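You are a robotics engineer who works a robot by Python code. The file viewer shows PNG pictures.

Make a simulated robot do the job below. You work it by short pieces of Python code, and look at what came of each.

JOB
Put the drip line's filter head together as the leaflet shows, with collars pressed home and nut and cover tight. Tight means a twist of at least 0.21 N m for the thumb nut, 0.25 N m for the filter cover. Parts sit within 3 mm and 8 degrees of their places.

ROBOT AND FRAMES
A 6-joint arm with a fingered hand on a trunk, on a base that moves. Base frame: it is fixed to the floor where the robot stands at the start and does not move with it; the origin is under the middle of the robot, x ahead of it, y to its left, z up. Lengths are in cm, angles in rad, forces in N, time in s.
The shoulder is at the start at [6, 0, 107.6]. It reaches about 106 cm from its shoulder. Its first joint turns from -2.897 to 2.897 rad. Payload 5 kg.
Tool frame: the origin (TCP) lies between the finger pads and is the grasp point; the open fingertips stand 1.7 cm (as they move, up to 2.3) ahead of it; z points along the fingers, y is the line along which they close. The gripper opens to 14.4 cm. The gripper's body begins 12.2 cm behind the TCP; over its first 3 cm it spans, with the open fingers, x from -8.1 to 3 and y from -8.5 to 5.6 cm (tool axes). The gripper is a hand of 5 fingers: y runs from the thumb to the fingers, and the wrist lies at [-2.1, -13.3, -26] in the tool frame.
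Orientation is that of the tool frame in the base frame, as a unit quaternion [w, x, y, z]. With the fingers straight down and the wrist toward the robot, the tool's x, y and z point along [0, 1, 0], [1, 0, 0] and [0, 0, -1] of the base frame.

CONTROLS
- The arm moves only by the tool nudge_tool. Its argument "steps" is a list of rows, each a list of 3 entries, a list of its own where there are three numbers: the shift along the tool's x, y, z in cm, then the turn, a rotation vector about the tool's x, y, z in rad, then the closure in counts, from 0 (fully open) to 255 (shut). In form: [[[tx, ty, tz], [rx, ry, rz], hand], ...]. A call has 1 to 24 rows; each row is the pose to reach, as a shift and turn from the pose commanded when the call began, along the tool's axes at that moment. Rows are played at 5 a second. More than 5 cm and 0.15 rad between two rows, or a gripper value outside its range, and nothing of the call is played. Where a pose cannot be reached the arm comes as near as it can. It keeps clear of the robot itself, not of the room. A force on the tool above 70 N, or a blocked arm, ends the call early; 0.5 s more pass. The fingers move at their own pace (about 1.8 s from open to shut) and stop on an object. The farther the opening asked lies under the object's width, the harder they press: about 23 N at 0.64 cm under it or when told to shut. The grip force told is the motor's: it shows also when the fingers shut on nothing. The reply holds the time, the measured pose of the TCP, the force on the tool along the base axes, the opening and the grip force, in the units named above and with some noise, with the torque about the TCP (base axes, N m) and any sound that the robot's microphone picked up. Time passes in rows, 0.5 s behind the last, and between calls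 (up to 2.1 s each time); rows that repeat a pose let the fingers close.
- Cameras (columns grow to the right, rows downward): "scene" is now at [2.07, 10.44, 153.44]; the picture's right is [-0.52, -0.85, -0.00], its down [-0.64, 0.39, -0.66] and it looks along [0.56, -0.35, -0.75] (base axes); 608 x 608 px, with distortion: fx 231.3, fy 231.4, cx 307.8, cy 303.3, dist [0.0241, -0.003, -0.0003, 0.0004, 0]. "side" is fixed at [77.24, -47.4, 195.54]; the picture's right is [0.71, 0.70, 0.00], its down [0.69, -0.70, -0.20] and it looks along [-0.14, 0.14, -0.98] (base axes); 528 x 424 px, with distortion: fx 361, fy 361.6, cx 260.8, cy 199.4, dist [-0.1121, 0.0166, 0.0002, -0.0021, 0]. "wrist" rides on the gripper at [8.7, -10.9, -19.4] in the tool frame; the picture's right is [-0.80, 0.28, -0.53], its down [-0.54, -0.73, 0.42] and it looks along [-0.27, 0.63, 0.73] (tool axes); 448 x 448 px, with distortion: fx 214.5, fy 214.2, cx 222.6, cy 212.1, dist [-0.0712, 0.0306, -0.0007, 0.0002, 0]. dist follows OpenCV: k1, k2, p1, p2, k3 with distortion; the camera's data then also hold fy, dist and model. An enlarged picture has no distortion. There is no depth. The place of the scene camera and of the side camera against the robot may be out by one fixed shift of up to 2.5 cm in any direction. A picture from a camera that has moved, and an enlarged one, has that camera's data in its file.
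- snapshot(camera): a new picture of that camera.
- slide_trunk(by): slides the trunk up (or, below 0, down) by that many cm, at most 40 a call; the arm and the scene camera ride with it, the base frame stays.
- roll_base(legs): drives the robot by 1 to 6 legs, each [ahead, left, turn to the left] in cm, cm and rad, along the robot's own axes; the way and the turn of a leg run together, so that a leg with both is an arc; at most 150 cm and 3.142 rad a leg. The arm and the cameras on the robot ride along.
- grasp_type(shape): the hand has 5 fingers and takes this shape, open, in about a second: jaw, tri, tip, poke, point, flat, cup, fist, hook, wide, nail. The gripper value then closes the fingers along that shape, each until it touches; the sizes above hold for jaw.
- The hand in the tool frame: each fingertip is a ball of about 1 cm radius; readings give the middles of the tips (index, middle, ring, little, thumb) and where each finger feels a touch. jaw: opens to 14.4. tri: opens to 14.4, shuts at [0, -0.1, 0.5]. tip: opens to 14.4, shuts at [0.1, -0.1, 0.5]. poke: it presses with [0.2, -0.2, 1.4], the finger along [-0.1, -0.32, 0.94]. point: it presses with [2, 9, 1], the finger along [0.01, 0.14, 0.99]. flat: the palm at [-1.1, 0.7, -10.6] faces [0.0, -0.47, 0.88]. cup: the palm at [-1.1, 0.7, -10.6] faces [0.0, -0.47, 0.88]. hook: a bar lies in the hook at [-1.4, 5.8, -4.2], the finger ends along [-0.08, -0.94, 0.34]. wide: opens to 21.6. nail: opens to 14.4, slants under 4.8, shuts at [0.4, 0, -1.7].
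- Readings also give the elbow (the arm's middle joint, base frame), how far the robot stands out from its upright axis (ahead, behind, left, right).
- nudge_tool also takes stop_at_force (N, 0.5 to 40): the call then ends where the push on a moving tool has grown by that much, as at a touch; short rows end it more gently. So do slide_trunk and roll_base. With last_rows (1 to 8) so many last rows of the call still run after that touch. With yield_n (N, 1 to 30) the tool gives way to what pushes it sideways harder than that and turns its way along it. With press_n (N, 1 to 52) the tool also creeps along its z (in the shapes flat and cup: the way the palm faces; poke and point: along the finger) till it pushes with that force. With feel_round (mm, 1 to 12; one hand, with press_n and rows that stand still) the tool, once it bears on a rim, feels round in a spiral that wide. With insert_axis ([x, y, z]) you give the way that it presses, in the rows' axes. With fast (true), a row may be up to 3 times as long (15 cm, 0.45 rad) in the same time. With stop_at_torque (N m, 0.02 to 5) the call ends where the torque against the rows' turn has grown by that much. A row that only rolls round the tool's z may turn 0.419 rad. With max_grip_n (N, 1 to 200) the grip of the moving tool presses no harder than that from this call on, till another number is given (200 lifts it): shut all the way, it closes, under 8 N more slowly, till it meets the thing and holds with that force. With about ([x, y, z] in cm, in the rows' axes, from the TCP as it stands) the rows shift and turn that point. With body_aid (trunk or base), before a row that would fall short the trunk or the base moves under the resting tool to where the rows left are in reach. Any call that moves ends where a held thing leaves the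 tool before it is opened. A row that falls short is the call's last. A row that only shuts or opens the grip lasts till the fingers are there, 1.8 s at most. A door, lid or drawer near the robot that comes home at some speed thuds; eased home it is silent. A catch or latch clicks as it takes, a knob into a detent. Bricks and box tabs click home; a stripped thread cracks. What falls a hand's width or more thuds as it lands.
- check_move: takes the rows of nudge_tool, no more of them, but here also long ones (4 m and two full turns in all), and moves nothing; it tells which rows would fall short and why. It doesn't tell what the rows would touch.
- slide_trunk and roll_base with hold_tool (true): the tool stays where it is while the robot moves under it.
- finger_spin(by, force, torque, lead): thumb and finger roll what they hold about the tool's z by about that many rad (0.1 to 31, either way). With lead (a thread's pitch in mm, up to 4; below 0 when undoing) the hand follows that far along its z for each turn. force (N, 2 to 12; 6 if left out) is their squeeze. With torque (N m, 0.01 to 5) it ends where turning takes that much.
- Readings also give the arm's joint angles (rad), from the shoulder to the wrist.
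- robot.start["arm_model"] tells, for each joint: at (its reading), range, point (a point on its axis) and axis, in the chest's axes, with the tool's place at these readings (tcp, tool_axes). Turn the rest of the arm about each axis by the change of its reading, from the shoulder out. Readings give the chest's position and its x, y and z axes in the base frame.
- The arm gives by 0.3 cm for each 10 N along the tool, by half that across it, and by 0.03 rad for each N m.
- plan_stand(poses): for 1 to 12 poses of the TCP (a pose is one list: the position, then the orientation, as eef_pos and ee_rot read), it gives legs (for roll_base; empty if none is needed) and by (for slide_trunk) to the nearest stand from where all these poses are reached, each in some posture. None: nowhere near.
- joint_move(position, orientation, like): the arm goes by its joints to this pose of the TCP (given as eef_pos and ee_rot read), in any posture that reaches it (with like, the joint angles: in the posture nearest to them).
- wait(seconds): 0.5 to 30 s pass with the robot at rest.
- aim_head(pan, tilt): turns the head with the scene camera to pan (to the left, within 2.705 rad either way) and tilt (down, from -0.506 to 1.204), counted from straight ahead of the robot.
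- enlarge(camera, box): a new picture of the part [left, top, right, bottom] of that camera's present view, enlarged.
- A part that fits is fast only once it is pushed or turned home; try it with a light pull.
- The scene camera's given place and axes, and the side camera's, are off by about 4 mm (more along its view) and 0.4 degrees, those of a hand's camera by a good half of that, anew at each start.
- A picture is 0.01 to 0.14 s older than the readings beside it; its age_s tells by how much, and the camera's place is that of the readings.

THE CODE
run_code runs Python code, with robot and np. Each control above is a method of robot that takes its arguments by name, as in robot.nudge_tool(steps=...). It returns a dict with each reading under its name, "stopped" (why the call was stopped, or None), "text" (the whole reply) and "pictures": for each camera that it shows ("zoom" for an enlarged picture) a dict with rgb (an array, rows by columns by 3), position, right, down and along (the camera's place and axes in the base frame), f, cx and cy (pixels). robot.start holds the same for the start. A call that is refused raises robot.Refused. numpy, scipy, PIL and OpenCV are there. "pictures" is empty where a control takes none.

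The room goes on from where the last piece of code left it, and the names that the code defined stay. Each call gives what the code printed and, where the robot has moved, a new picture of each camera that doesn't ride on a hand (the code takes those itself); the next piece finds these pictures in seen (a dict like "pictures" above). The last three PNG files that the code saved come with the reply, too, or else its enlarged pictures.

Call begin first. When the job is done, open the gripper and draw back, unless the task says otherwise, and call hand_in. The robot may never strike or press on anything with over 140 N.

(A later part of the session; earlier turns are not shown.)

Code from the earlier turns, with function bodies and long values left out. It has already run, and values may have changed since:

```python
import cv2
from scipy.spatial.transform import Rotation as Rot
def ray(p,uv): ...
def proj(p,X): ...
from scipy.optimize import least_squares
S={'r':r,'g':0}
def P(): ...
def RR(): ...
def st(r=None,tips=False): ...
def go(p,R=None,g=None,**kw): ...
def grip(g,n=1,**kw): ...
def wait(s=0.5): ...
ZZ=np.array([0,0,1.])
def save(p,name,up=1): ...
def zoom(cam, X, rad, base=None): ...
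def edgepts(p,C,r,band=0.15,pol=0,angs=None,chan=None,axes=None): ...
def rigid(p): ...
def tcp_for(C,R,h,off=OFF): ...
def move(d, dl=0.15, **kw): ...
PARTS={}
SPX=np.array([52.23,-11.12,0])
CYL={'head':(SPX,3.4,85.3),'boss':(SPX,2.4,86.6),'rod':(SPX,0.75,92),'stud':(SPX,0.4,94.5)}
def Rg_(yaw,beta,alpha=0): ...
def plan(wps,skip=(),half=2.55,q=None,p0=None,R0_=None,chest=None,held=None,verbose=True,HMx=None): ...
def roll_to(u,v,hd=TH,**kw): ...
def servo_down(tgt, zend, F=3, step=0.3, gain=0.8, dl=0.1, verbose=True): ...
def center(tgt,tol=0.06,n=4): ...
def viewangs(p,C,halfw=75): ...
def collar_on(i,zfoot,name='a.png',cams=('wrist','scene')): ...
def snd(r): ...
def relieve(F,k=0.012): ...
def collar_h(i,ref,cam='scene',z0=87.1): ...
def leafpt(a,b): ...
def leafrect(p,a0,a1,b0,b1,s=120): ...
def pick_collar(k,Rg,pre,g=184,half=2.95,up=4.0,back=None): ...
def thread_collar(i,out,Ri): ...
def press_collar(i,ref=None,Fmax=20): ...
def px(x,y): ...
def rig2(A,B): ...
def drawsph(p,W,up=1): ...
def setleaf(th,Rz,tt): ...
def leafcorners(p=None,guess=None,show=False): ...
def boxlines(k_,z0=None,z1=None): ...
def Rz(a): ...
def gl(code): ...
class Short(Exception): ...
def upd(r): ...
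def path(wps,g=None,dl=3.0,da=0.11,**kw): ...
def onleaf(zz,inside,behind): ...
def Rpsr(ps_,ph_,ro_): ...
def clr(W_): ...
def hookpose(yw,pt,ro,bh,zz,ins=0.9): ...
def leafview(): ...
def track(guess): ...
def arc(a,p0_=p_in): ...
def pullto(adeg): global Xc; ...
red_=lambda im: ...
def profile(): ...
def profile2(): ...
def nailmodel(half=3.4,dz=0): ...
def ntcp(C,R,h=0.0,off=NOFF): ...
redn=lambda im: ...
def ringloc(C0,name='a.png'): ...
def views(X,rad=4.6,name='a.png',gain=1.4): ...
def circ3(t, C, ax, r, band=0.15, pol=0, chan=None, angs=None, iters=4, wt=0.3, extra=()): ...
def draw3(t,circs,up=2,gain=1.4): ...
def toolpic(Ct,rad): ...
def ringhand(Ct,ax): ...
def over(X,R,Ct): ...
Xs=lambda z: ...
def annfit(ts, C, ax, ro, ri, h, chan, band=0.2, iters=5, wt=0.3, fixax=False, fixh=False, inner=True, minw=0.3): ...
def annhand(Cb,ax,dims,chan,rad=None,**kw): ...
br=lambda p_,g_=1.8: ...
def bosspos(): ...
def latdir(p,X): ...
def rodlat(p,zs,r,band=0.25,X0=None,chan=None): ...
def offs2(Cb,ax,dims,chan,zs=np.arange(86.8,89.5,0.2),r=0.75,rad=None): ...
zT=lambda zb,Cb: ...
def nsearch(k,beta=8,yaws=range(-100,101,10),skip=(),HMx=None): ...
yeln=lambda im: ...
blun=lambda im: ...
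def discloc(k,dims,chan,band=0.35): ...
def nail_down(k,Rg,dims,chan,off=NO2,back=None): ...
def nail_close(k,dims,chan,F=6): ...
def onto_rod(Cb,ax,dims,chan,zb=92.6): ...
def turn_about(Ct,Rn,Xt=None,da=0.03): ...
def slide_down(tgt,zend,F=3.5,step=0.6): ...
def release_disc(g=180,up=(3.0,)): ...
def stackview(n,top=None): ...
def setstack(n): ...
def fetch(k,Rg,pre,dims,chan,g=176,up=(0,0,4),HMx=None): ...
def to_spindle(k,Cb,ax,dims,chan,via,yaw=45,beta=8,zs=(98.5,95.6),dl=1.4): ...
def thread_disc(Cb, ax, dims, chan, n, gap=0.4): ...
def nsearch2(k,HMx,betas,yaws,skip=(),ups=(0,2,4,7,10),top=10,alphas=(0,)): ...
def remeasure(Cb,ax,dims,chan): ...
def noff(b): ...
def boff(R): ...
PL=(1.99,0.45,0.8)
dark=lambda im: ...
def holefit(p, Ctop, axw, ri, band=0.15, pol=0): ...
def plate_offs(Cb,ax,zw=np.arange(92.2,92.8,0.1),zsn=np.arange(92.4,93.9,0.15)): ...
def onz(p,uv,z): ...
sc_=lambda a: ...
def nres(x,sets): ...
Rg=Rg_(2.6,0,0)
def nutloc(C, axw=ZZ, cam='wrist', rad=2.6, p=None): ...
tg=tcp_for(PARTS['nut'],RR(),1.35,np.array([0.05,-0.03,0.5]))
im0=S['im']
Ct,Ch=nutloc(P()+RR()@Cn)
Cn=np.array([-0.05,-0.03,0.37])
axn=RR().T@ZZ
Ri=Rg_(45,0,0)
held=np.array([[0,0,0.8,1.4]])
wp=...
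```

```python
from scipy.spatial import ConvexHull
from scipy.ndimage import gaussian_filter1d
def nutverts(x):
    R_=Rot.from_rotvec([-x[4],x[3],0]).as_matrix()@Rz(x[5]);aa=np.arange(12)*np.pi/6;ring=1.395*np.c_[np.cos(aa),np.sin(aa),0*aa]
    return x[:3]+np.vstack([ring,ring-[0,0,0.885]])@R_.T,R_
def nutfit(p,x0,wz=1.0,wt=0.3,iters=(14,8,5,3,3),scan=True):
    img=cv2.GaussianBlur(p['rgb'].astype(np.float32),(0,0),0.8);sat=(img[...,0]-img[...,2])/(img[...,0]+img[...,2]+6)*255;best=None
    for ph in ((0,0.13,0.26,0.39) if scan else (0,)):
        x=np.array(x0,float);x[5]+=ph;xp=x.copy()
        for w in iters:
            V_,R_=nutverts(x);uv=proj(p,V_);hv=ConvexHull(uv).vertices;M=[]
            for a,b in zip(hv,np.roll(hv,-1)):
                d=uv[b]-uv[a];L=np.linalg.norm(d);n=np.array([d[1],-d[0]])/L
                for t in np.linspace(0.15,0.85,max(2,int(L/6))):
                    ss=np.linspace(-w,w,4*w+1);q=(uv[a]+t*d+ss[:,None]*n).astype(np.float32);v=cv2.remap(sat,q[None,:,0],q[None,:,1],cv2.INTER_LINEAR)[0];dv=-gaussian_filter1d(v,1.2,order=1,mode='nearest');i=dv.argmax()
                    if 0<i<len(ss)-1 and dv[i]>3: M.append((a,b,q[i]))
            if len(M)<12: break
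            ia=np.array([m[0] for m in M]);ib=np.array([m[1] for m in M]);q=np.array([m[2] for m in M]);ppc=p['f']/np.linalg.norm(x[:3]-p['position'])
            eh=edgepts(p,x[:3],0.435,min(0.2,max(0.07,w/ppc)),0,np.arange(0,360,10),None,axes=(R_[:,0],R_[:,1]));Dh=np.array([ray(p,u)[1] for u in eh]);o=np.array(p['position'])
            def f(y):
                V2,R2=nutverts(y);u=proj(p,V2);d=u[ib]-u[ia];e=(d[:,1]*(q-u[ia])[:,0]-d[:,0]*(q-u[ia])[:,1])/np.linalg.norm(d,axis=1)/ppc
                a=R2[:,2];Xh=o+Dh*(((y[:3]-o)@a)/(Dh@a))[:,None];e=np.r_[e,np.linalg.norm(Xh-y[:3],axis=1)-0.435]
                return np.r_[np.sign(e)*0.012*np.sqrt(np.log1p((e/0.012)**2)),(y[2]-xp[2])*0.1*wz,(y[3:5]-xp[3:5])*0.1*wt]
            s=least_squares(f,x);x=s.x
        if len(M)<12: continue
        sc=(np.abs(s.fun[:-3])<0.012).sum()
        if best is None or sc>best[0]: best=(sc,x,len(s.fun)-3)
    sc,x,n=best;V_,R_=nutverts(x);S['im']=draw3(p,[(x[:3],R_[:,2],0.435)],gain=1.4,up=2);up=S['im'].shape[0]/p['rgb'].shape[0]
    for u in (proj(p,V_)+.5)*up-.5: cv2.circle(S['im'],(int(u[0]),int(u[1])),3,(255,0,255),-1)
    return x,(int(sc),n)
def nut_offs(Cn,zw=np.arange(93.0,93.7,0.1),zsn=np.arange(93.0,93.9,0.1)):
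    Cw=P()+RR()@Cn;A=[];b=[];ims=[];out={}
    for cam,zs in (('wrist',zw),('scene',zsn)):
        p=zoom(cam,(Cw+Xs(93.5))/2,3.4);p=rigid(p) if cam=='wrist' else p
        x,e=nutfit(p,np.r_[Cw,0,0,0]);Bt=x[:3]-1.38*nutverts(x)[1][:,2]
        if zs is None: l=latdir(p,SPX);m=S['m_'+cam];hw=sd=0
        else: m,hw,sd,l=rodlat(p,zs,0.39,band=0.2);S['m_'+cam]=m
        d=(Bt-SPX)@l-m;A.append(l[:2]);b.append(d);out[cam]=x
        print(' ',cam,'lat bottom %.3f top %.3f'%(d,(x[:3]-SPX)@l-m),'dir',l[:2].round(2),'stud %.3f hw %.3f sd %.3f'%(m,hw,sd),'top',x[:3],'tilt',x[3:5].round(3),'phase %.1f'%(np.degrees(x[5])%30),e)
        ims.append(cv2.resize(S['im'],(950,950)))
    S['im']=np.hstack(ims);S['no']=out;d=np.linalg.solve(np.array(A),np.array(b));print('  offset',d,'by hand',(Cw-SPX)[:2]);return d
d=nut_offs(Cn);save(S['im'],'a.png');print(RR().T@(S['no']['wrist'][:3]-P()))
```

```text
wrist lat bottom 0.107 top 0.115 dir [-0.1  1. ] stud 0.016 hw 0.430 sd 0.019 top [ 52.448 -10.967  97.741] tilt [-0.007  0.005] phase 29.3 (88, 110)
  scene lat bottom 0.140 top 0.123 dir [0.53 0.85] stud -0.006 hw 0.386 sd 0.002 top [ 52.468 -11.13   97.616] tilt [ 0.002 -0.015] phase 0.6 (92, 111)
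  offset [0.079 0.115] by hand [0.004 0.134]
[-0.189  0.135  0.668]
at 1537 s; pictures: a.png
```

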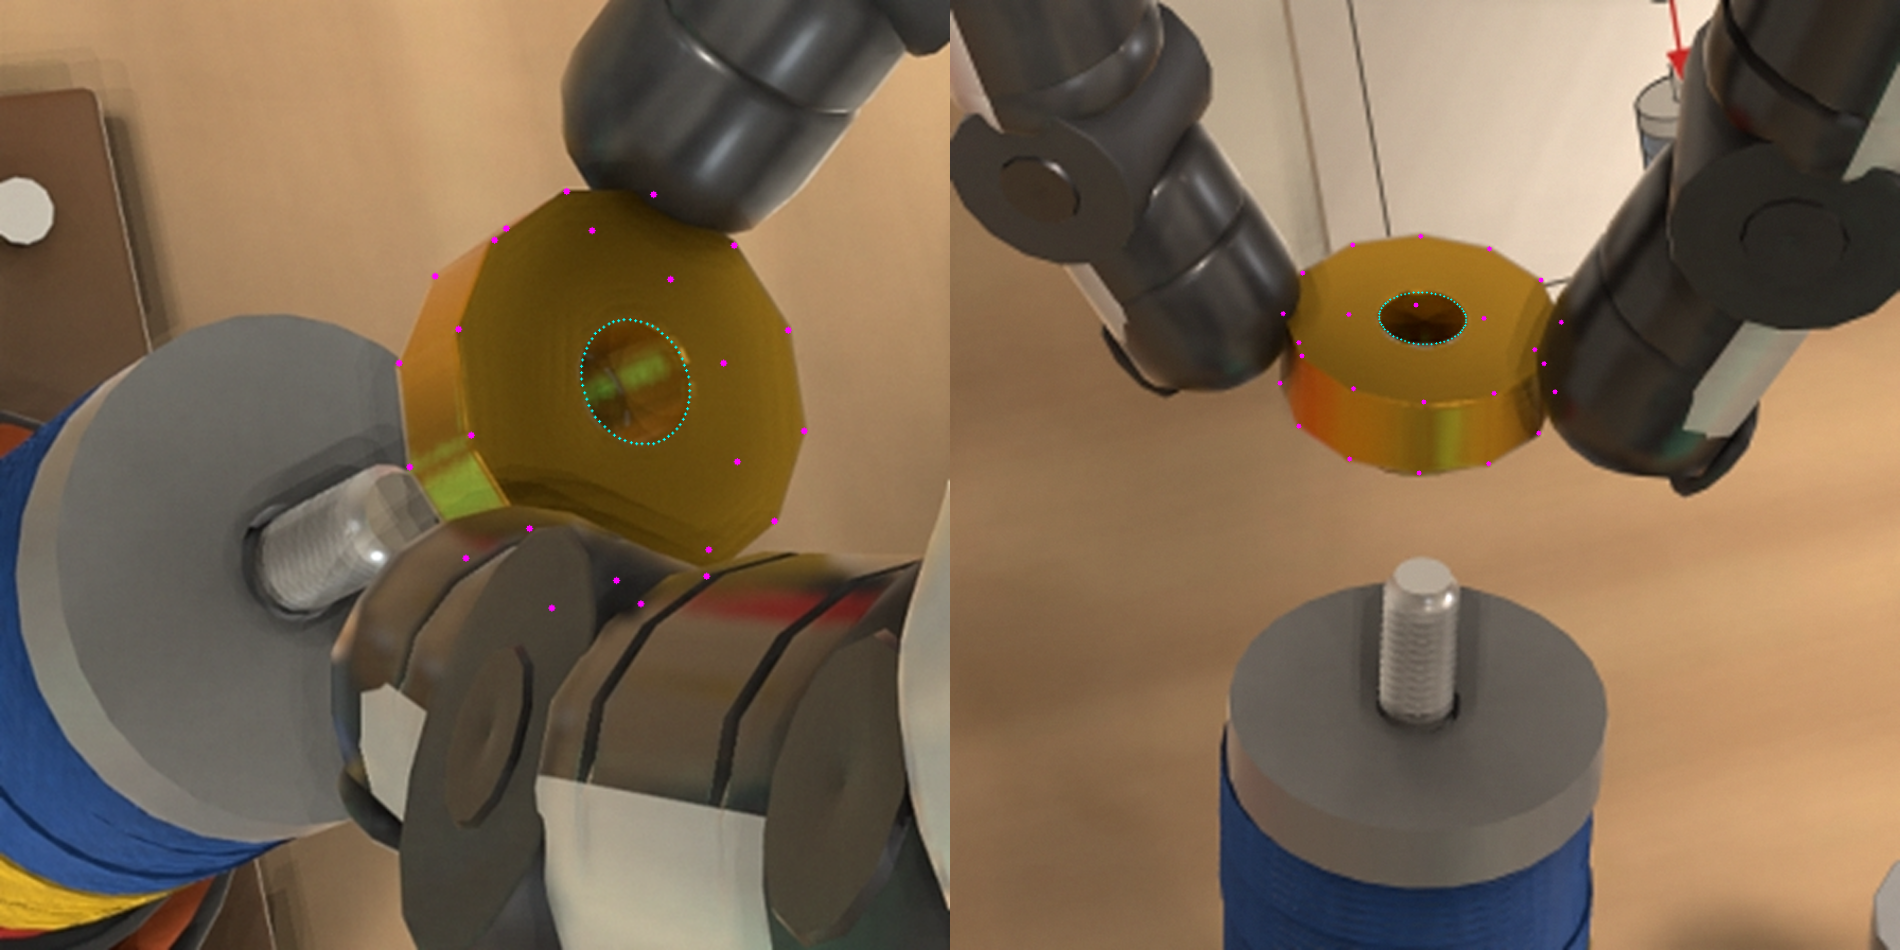

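```python
Cn=np.array([-0.12,0.05,0.53])
tgt=np.r_[P()[:2]-d,0];print(center(tgt,tol=0.05))
s_=servo_down(tgt,94.8+1.38+0.53,F=2.5,step=0.6,dl=0.2);wait(.5);print(center(tgt,tol=0.05));wait(.5);st()
d=nut_offs(Cn,zw=np.arange(92.9,93.3,0.05),zsn=np.arange(93.0,93.5,0.1));print('tcp-tgt',(P()-tgt)[:2]);save(S['im'],'a.png');print(RR().T@(S['no']['wrist'][:3]-P()))
```

```text
[ 0.009 -0.045]
   z 97.62 xy [-0.05 -0.02] F [0.6, -0.2, -0.7] 
   z 97.09 xy [ 0.04 -0.05] F [0.5, 0.0, -0.8] 
   z 96.71 xy [-0.04  0.1 ] F [0.5, -0.2, -0.6] 
[-0.011 -0.045]
t 1542.1 p [52.13, -11.08, 96.61] q [-0.001, 0.381, 0.925, 0.0] F [0.17, -0.11, -0.25] T [-0.04, 0.02, -0.03] w 2.66 gf 3.4 stop None
    {'touch': [[-0.07, 1.36, 0.43], None, None, None, [-0.06, -1.39, 0.5]]}
  wrist lat bottom -0.092 top -0.089 dir [-0.11  0.99] stud 0.080 hw 0.398 sd 0.017 top [ 52.389 -11.112  95.892] tilt [-0.012  0.001] phase 29.3 (86, 108)
  scene lat bottom -0.015 top -0.036 dir [0.53 0.85] stud -0.012 hw 0.394 sd 0.002 top [ 52.559 -11.382  95.728] tilt [-0.001 -0.017] phase 0.6 (90, 112)
  offset [ 0.101 -0.081] by hand [ 0.019 -0.009]
tcp-tgt [-0.011 -0.035]
[-0.207  0.16   0.718]
at 1542 s; pictures: scene, side, a.png
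```

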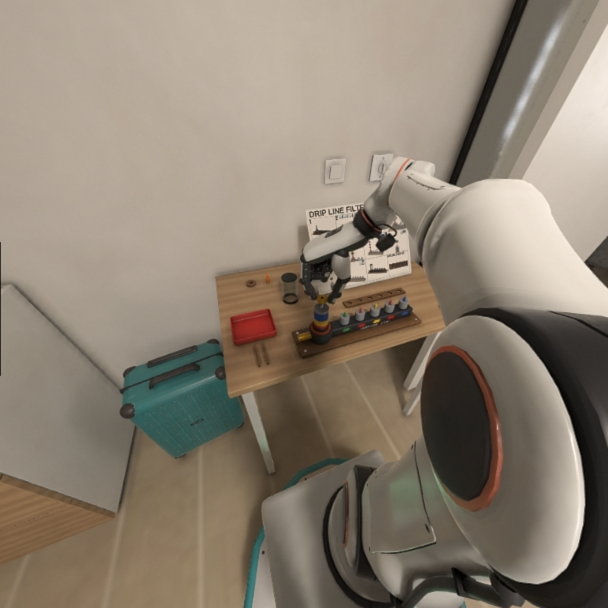

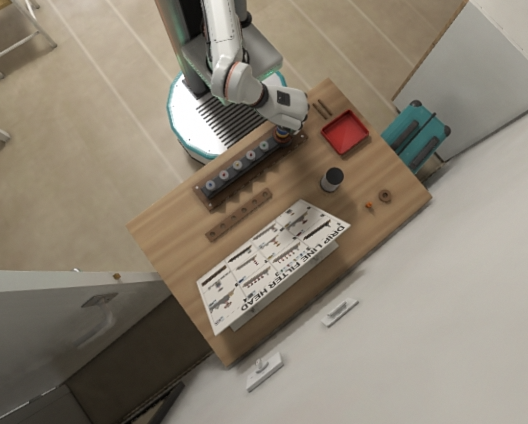

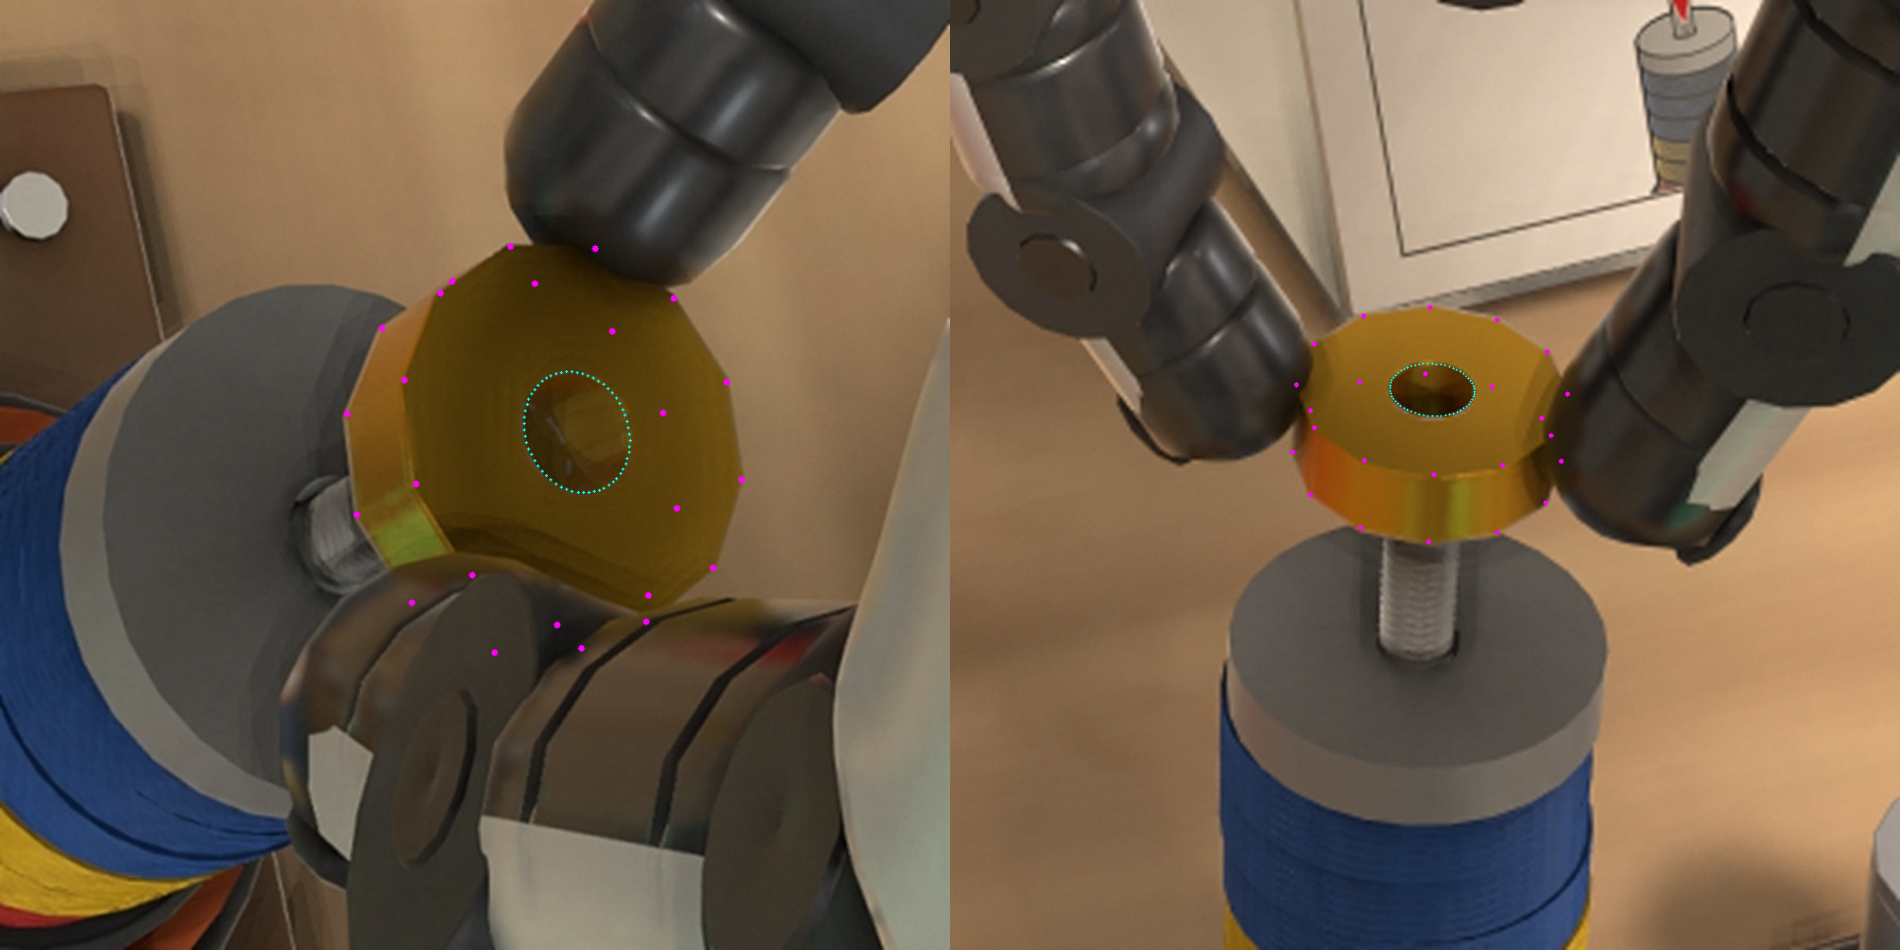

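```python
tgt=np.r_[P()[:2]-np.array([0.045,-0.05]),0]
for i in range(10):
    e=(tgt[:2]-P()[:2])*0.6;r=move([e[0],e[1],-0.2],dl=0.1,stop_at_force=2.5);Fm=wait(.5)['mean force'];print(P().round(2),Fm,S['r'].get('touch'),r['stopped'])
    if r['stopped'] or Fm[2]>1.5: break
st();print(S['r']['text'])
views(Xs(94),3.4)
```

```text
[ 52.22 -11.16  96.25] [-0.11, -0.08, -0.1] [[-0.13, 1.36, 0.57], None, None, None, [-0.03, -1.44, 0.48]] None
[ 52.08 -11.06  96.17] [0.13, 0.01, -0.64] [[-0.07, 1.42, 0.44], None, None, None, [-0.06, -1.36, 0.47]] None
[ 52.02 -11.02  96.09] [-0.45, -0.29, -0.04] [[-0.08, 1.39, 0.51], None, None, None, [-0.12, -1.44, 0.57]] None
[ 52.05 -11.13  95.86] [-0.43, 0.06, -0.24] [[-0.09, 1.38, 0.49], None, None, None, [-0.1, -1.38, 0.59]] None
[ 52.22 -10.99  95.65] [-1.04, -0.29, -0.76] [[-0.14, 1.43, 0.47], None, None, None, [-0.06, -1.39, 0.53]] None
[ 51.97 -11.01  95.62] [-0.32, -0.19, -0.39] [[-0.13, 1.42, 0.48], None, None, None, [-0.08, -1.34, 0.5]] None
[ 52.12 -10.88  95.25] [-0.81, -0.72, -0.82] [[-0.19, 1.34, 0.52], None, None, None, [-0.2, -1.33, 0.45]] None
[ 52.07 -10.97  95.19] [-0.83, 0.57, 1.4] [[0.0, 1.41, 0.5], None, None, None, [-0.11, -1.45, 0.39]] stopped in row 3: the force on the tool changed by as much as was asked; the commanded pose now lies on the row's line, as far along as the tool got
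t 1553.9 p [52.07, -10.97, 95.19] q [-0.001, 0.381, 0.925, 0.0] F [-0.83, 0.57, 1.4] T [-0.03, 0.02, 0.04] w 2.64 gf 3.2 stop None
    {'touch': [[0.0, 1.41, 0.5], None, None, None, [-0.11, -1.45, 0.39]]}
time: 1553.9
eef_pos: [52.07, -10.97, 95.19]
ee_rot: [-0.001, 0.381, 0.925, 0.0]
ft_force: [0.5, 1.5, 0.8]
mean force: [-0.83, 0.57, 1.4]
ft_torque: [-0.03, 0.02, 0.04]
gripper_width: 2.64
grasp_force: 3.2
shape: tip
fingertips: [[0.08, 2.17, 0.5], [-1.19, -0.38, -8.1], [-3.48, -0.77, -9.15], [-5.23, -0.86, -9.75], [0.09, -2.29, 0.39]]
touch: [[0.0, 1.41, 0.5], -, -, -, [-0.11, -1.45, 0.39]]
joint angles: [0.497, -0.162, 0.0, 1.874, 0.164, 1.632, -2.021]
elbow: [10.94, 2.08, 123.44]
trunk travel left (down, up): [-28.5, 30.5]
robot x, y, heading: [5.97, 1.96, -0.127]
stands out: [56.0, 31.9, 31.9, 31.9]
chest position: [6.47, 1.68, 87.53]
chest axes: [[0.9918, -0.1277, -0.0003], [0.1277, 0.9918, -0.0001], [0.0003, 0.0001, 1.0]]
head pan, tilt: [-0.351, 0.698]
at 1554 s; pictures: scene, side, a.png
```

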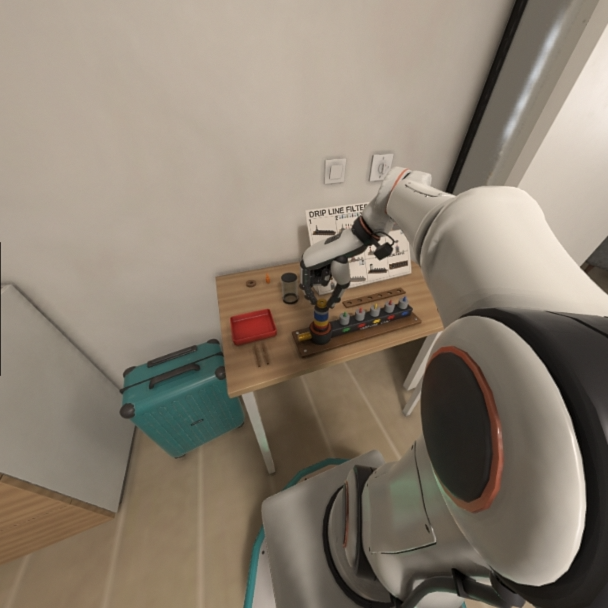

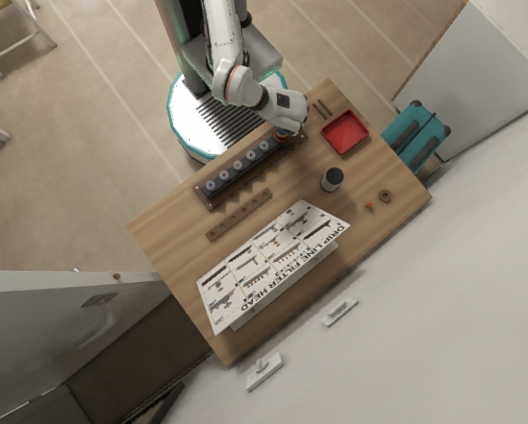

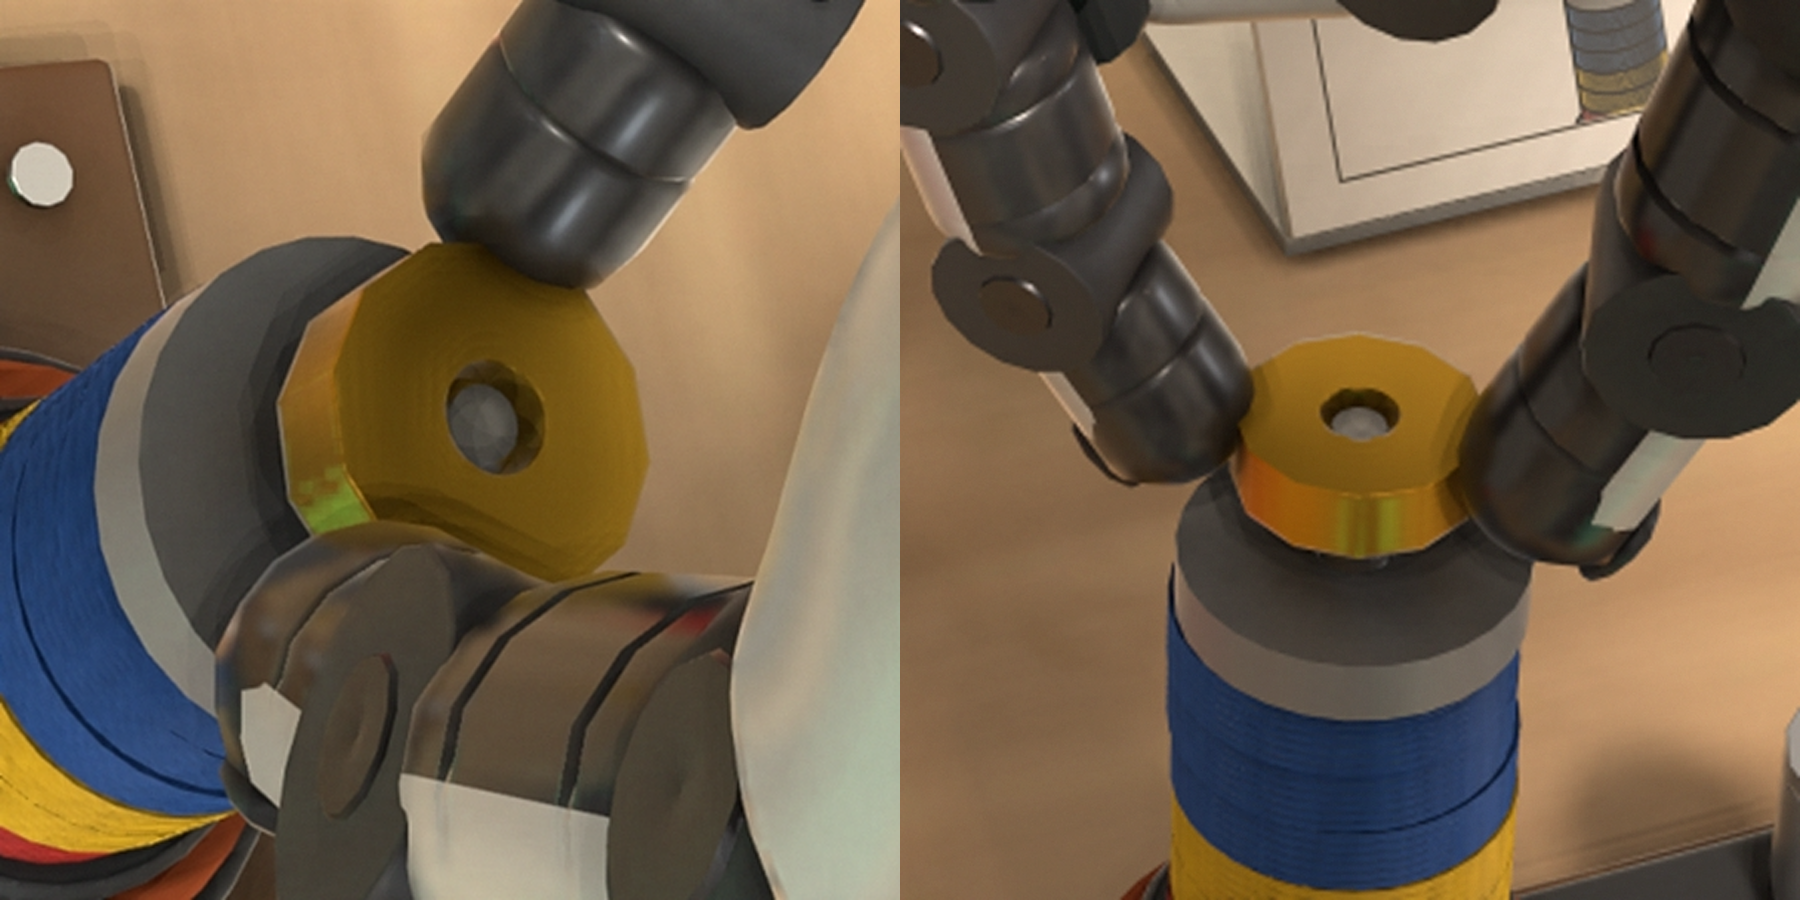

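```python
grip(188,3);wait(.5);st(tips=True)
def nutnow(z0,show=True):
    out={};ims=[]
    for cam in ('wrist','scene'):
        p=zoom(cam,Xs(93.6),3.2);p=rigid(p) if cam=='wrist' else p
        x,e=nutfit(p,np.r_[Xs(z0),0,0,0]);out[cam]=x;ims.append(cv2.resize(S['im'],(900,900)))
        # height if it stands on the axis, and the plate's top for reference
        o=np.array(p['position']);dv=x[:3]-o;hdir=dv[:2]/np.linalg.norm(dv[:2]);t=((SPX[:2]-o[:2])@hdir)/(dv[:2]@hdir);zax=o[2]+t*dv[2]
        C_,a_,ep=annfit(p,Xs(91.85),ZZ,*PL,dark,fixax=True,fixh=True,inner=False,band=0.25)
        print(cam,'nut top',x[:3],'z on axis %.3f'%zax,'tilt',x[3:5].round(3),'phase %.1f'%(np.degrees(x[5])%30),e,'plate',C_[:2],ep);out[cam+'z']=zax
    if show: save(np.hstack(ims),'a.png')
    return out
o=nutnow(94.65)
```

```text
t 1556.3 p [52.1, -11.0, 95.14] q [-0.001, 0.381, 0.925, 0.0] F [-0.27, -0.18, -0.47] T [0.01, 0.0, 0.0] w 3.85 gf 0.0 stop None
    tips [[-0.02, 3.03, 0.66], [-1.25, -0.52, -6.7], [-3.54, -0.98, -7.9], [-5.13, -1.16, -8.8], [0.06, -2.99, 0.4]] J [0.497, -0.161, 0.0, 1.874, 0.164, 1.63, -2.019]
wrist nut top [ 52.337 -11.022  94.464] z on axis 94.631 tilt [ 0.006 -0.001] phase 0.3 (116, 131) plate [ 52.046 -11.152] (0.033, 50, 0.54)
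scene nut top [ 52.554 -11.348  94.268] z on axis 94.595 tilt [ 0.018 -0.016] phase 1.0 (87, 112) plate [ 52.233 -11.16 ] (0.015, 45, 0.56)
at 1556 s; pictures: scene, side, a.png
```

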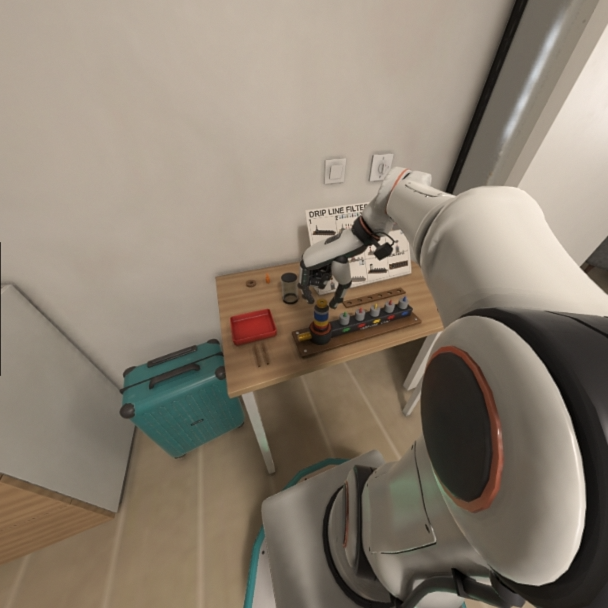

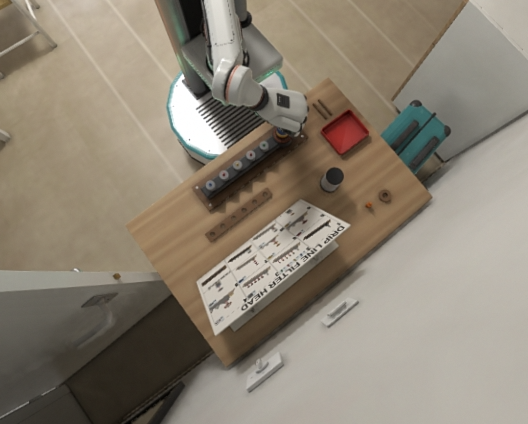

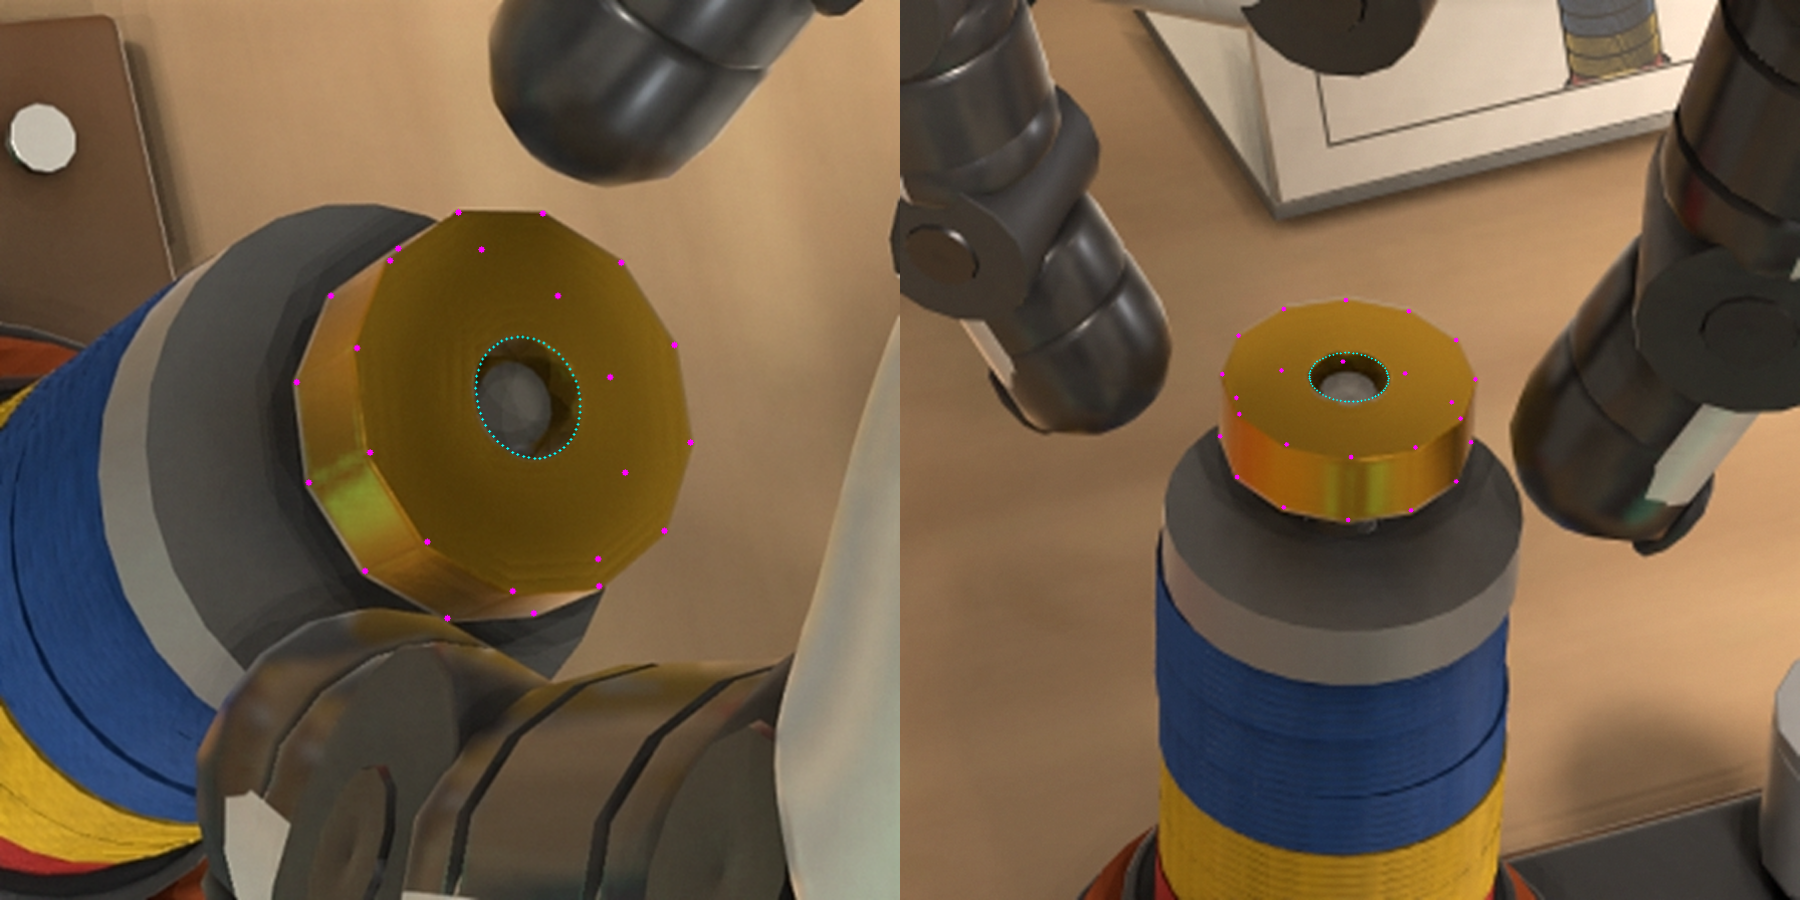

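```python
NX=np.array([52.22,-11.04,0]);tgt=np.r_[(NX-RR()@np.array([0.03,-0.03,0]))[:2],0]
servo_down(tgt,94.75,F=2.5,step=0.4,dl=0.2,verbose=False);center(tgt,tol=0.05);wait(.5);st()
grip(255,4,max_grip_n=200) if False else None
r=robot.finger_spin(by=3.2,force=6,torque=0.1,lead=1.25);print(r['text']);upd(r)
o=nutnow(94.55)
```

```text
t 1557.9 p [52.28, -11.0, 94.71] q [-0.001, 0.381, 0.925, 0.0] F [-0.35, 0.34, 0.02] T [0.01, -0.03, 0.01] w 3.85 gf 0.1 stop None
time: 1573.0
eef_pos: [52.28, -11.01, 94.71]
ee_rot: [-0.001, 0.381, 0.925, 0.0]
ft_force: [-0.3, 0.0, 0.6]
mean force: [0.06, 0.42, 0.11]
ft_torque: [-0.01, 0.0, 0.03]
gripper_width: 3.02
grasp_force: 0.0
shape: tip
fingertips: [[0.69, 2.44, 0.58], [-1.17, -0.44, -7.37], [-3.57, -0.81, -8.39], [-5.25, -0.94, -9.32], [-0.83, -2.59, 0.41]]
joint angles: [0.497, -0.157, 0.0, 1.88, 0.171, 1.62, -2.021]
elbow: [10.88, 2.05, 123.17]
trunk travel left (down, up): [-28.5, 30.5]
robot x, y, heading: [5.96, 1.96, -0.127]
stands out: [56.2, 31.9, 31.9, 31.9]
chest position: [6.48, 1.68, 87.54]
chest axes: [[0.9918, -0.1277, -0.0004], [0.1277, 0.9918, -0.0001], [0.0004, 0.0001, 1.0]]
head pan, tilt: [-0.351, 0.698]
fingers rolled: 3.211
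strokes: 6
wrist nut top [ 52.358 -10.976  94.366] z on axis 94.571 tilt [ 0.007 -0.002] phase 9.8 (113, 133) plate [ 52.08  -11.268] (0.043, 43, 0.47)
scene nut top [ 52.418 -11.261  94.321] z on axis 94.515 tilt [ 0.031 -0.02 ] phase 10.6 (93, 116) plate [ 52.141 -11.097] (0.03, 48, 0.62)
at 1573 s; pictures: scene, side, a.png
```

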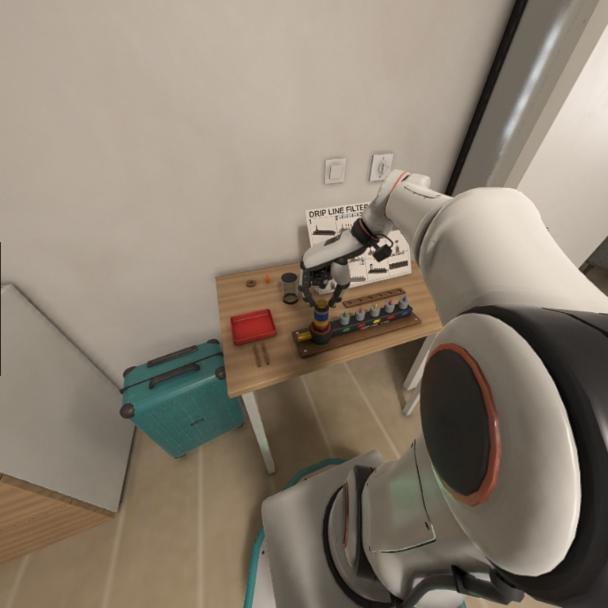

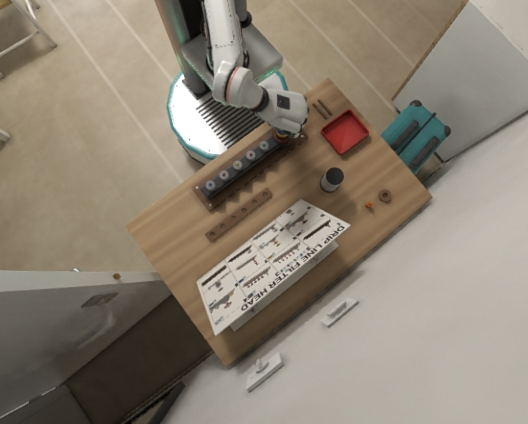

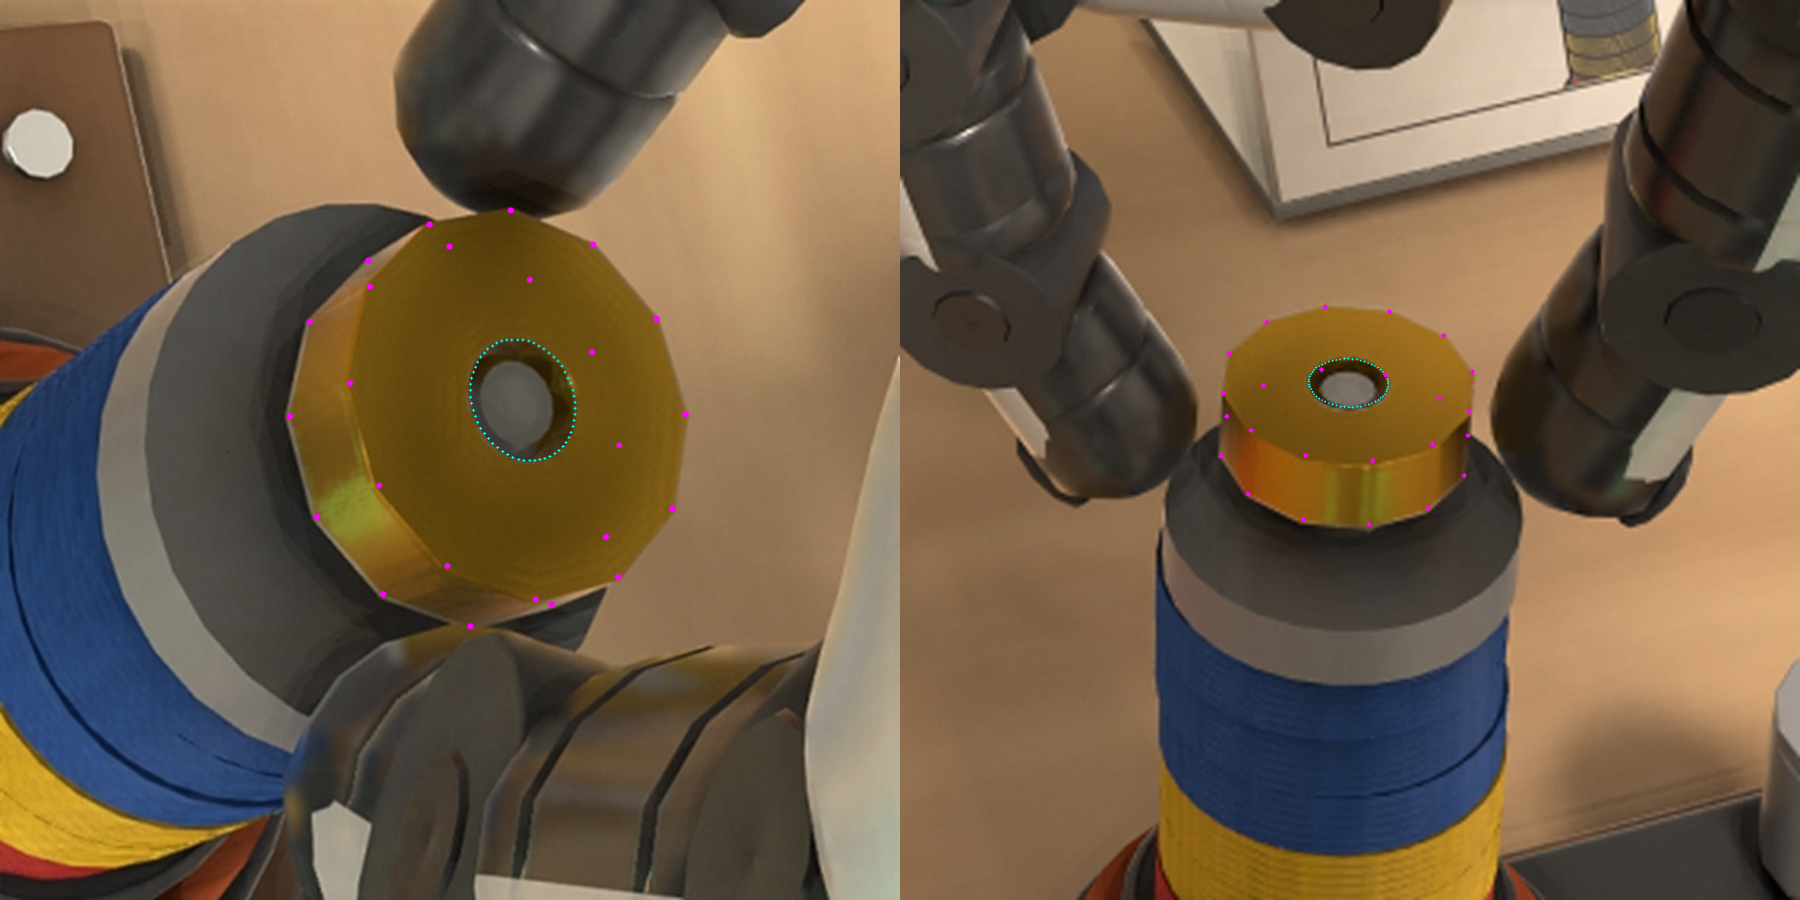

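```python
r=robot.finger_spin(by=12.5,force=6,torque=0.1,lead=1.25);upd(r);print([l for l in r['text'].split('\n') if any(k in l for k in ('eef','roll','stroke','stop','torque','sound','heard','width','why'))],r['stopped'])
o=nutnow(94.3)
```

```text
['eef_pos: [52.27, -11.11, 94.33]', 'ft_torque: [0.01, -0.01, 0.0]', 'gripper_width: 2.97', 'fingers rolled: 12.462', 'strokes: 18'] None
wrist nut top [ 52.35  -11.101  93.935] z on axis 94.108 tilt [ 0.023 -0.011] phase 29.0 (99, 131) plate [ 52.106 -11.14 ] (0.025, 57, 0.65)
scene nut top [ 52.477 -11.309  93.893] z on axis 94.152 tilt [ 0.021 -0.022] phase 29.0 (70, 112) plate [ 52.146 -11.145] (0.034, 48, 0.54)
at 1611 s; pictures: scene, side, a.png
```

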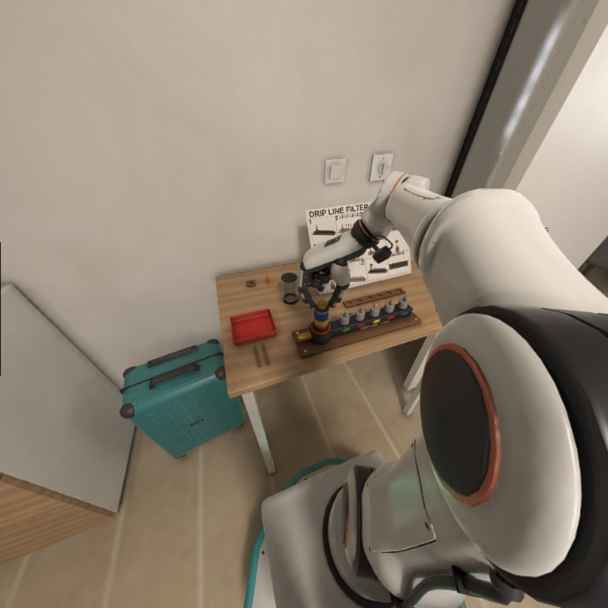

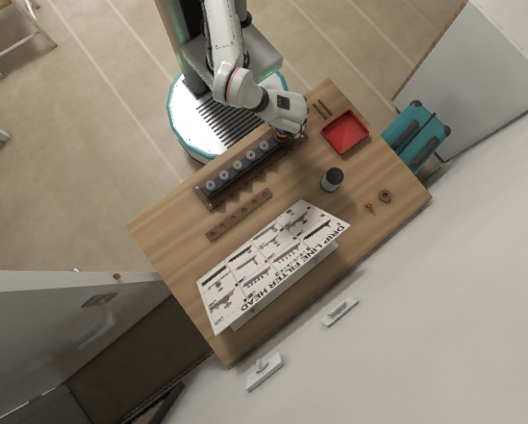

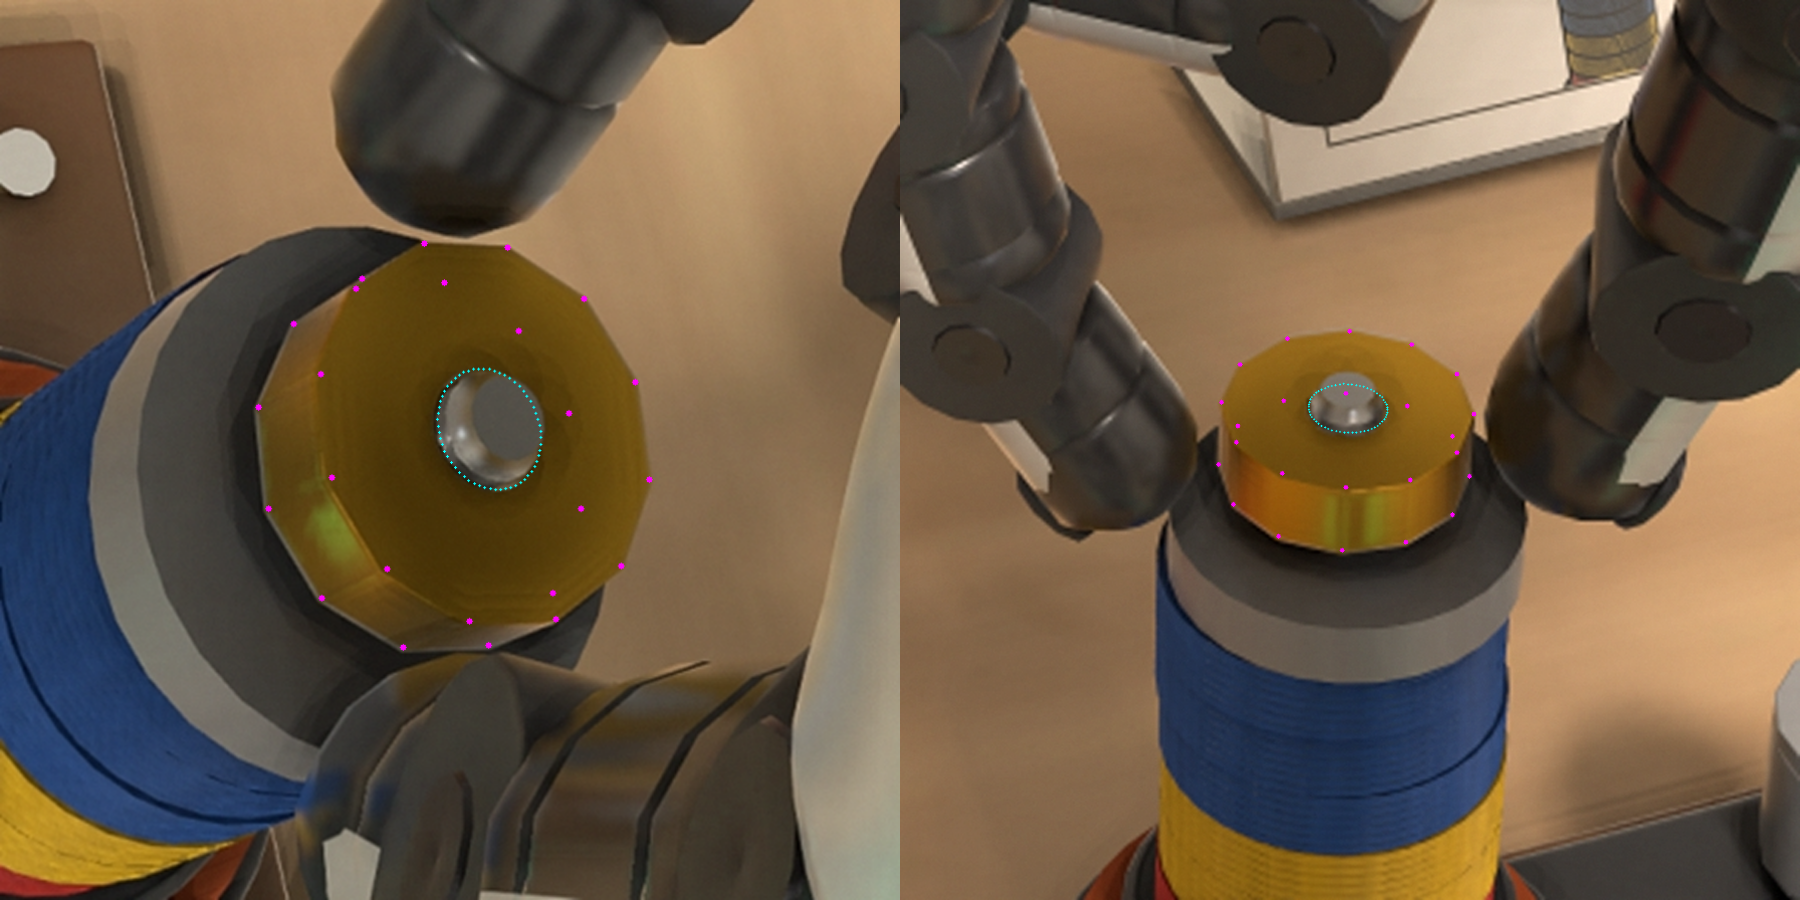

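```python
def show(r): print([l for l in r['text'].split('\n') if not any(k in l for k in ('joint angles','elbow','trunk','robot x','stands out','chest','head pan','shape','ee_rot'))],r['stopped'])
r=robot.finger_spin(by=7,force=8,torque=0.1);upd(r);show(r)
o=nutnow(94.05)
```

```text
['time: 1634.6', 'eef_pos: [52.2, -11.21, 94.67]', 'ft_force: [0.6, 0.4, -0.2]', 'ft_torque: [-0.04, 0.01, 0.02]', 'gripper_width: 4.54', 'grasp_force: 0.0', 'fingertips: [[-0.01, 3.24, 0.62], [-1.15, -0.57, -6.7], [-3.5, -0.97, -7.9], [-5.19, -1.12, -8.79], [-0.07, -3.27, 0.35]]', 'fingers rolled: 4.067', 'strokes: 5', 'stopped: the twist at the wrist rose to the torque asked for'] the twist at the wrist rose to the torque asked for
wrist nut top [ 52.291 -11.137  94.102] z on axis 94.186 tilt [ 0.037 -0.01 ] phase 8.2 (97, 129) plate [ 52.251 -11.147] (0.01, 43, 0.77)
scene nut top [ 52.595 -11.361  93.734] z on axis 94.100 tilt [ 0.024 -0.012] phase 8.8 (77, 108) plate [ 52.198 -11.186] (0.009, 39, 0.64)
at 1635 s; pictures: scene, side, a.png
```

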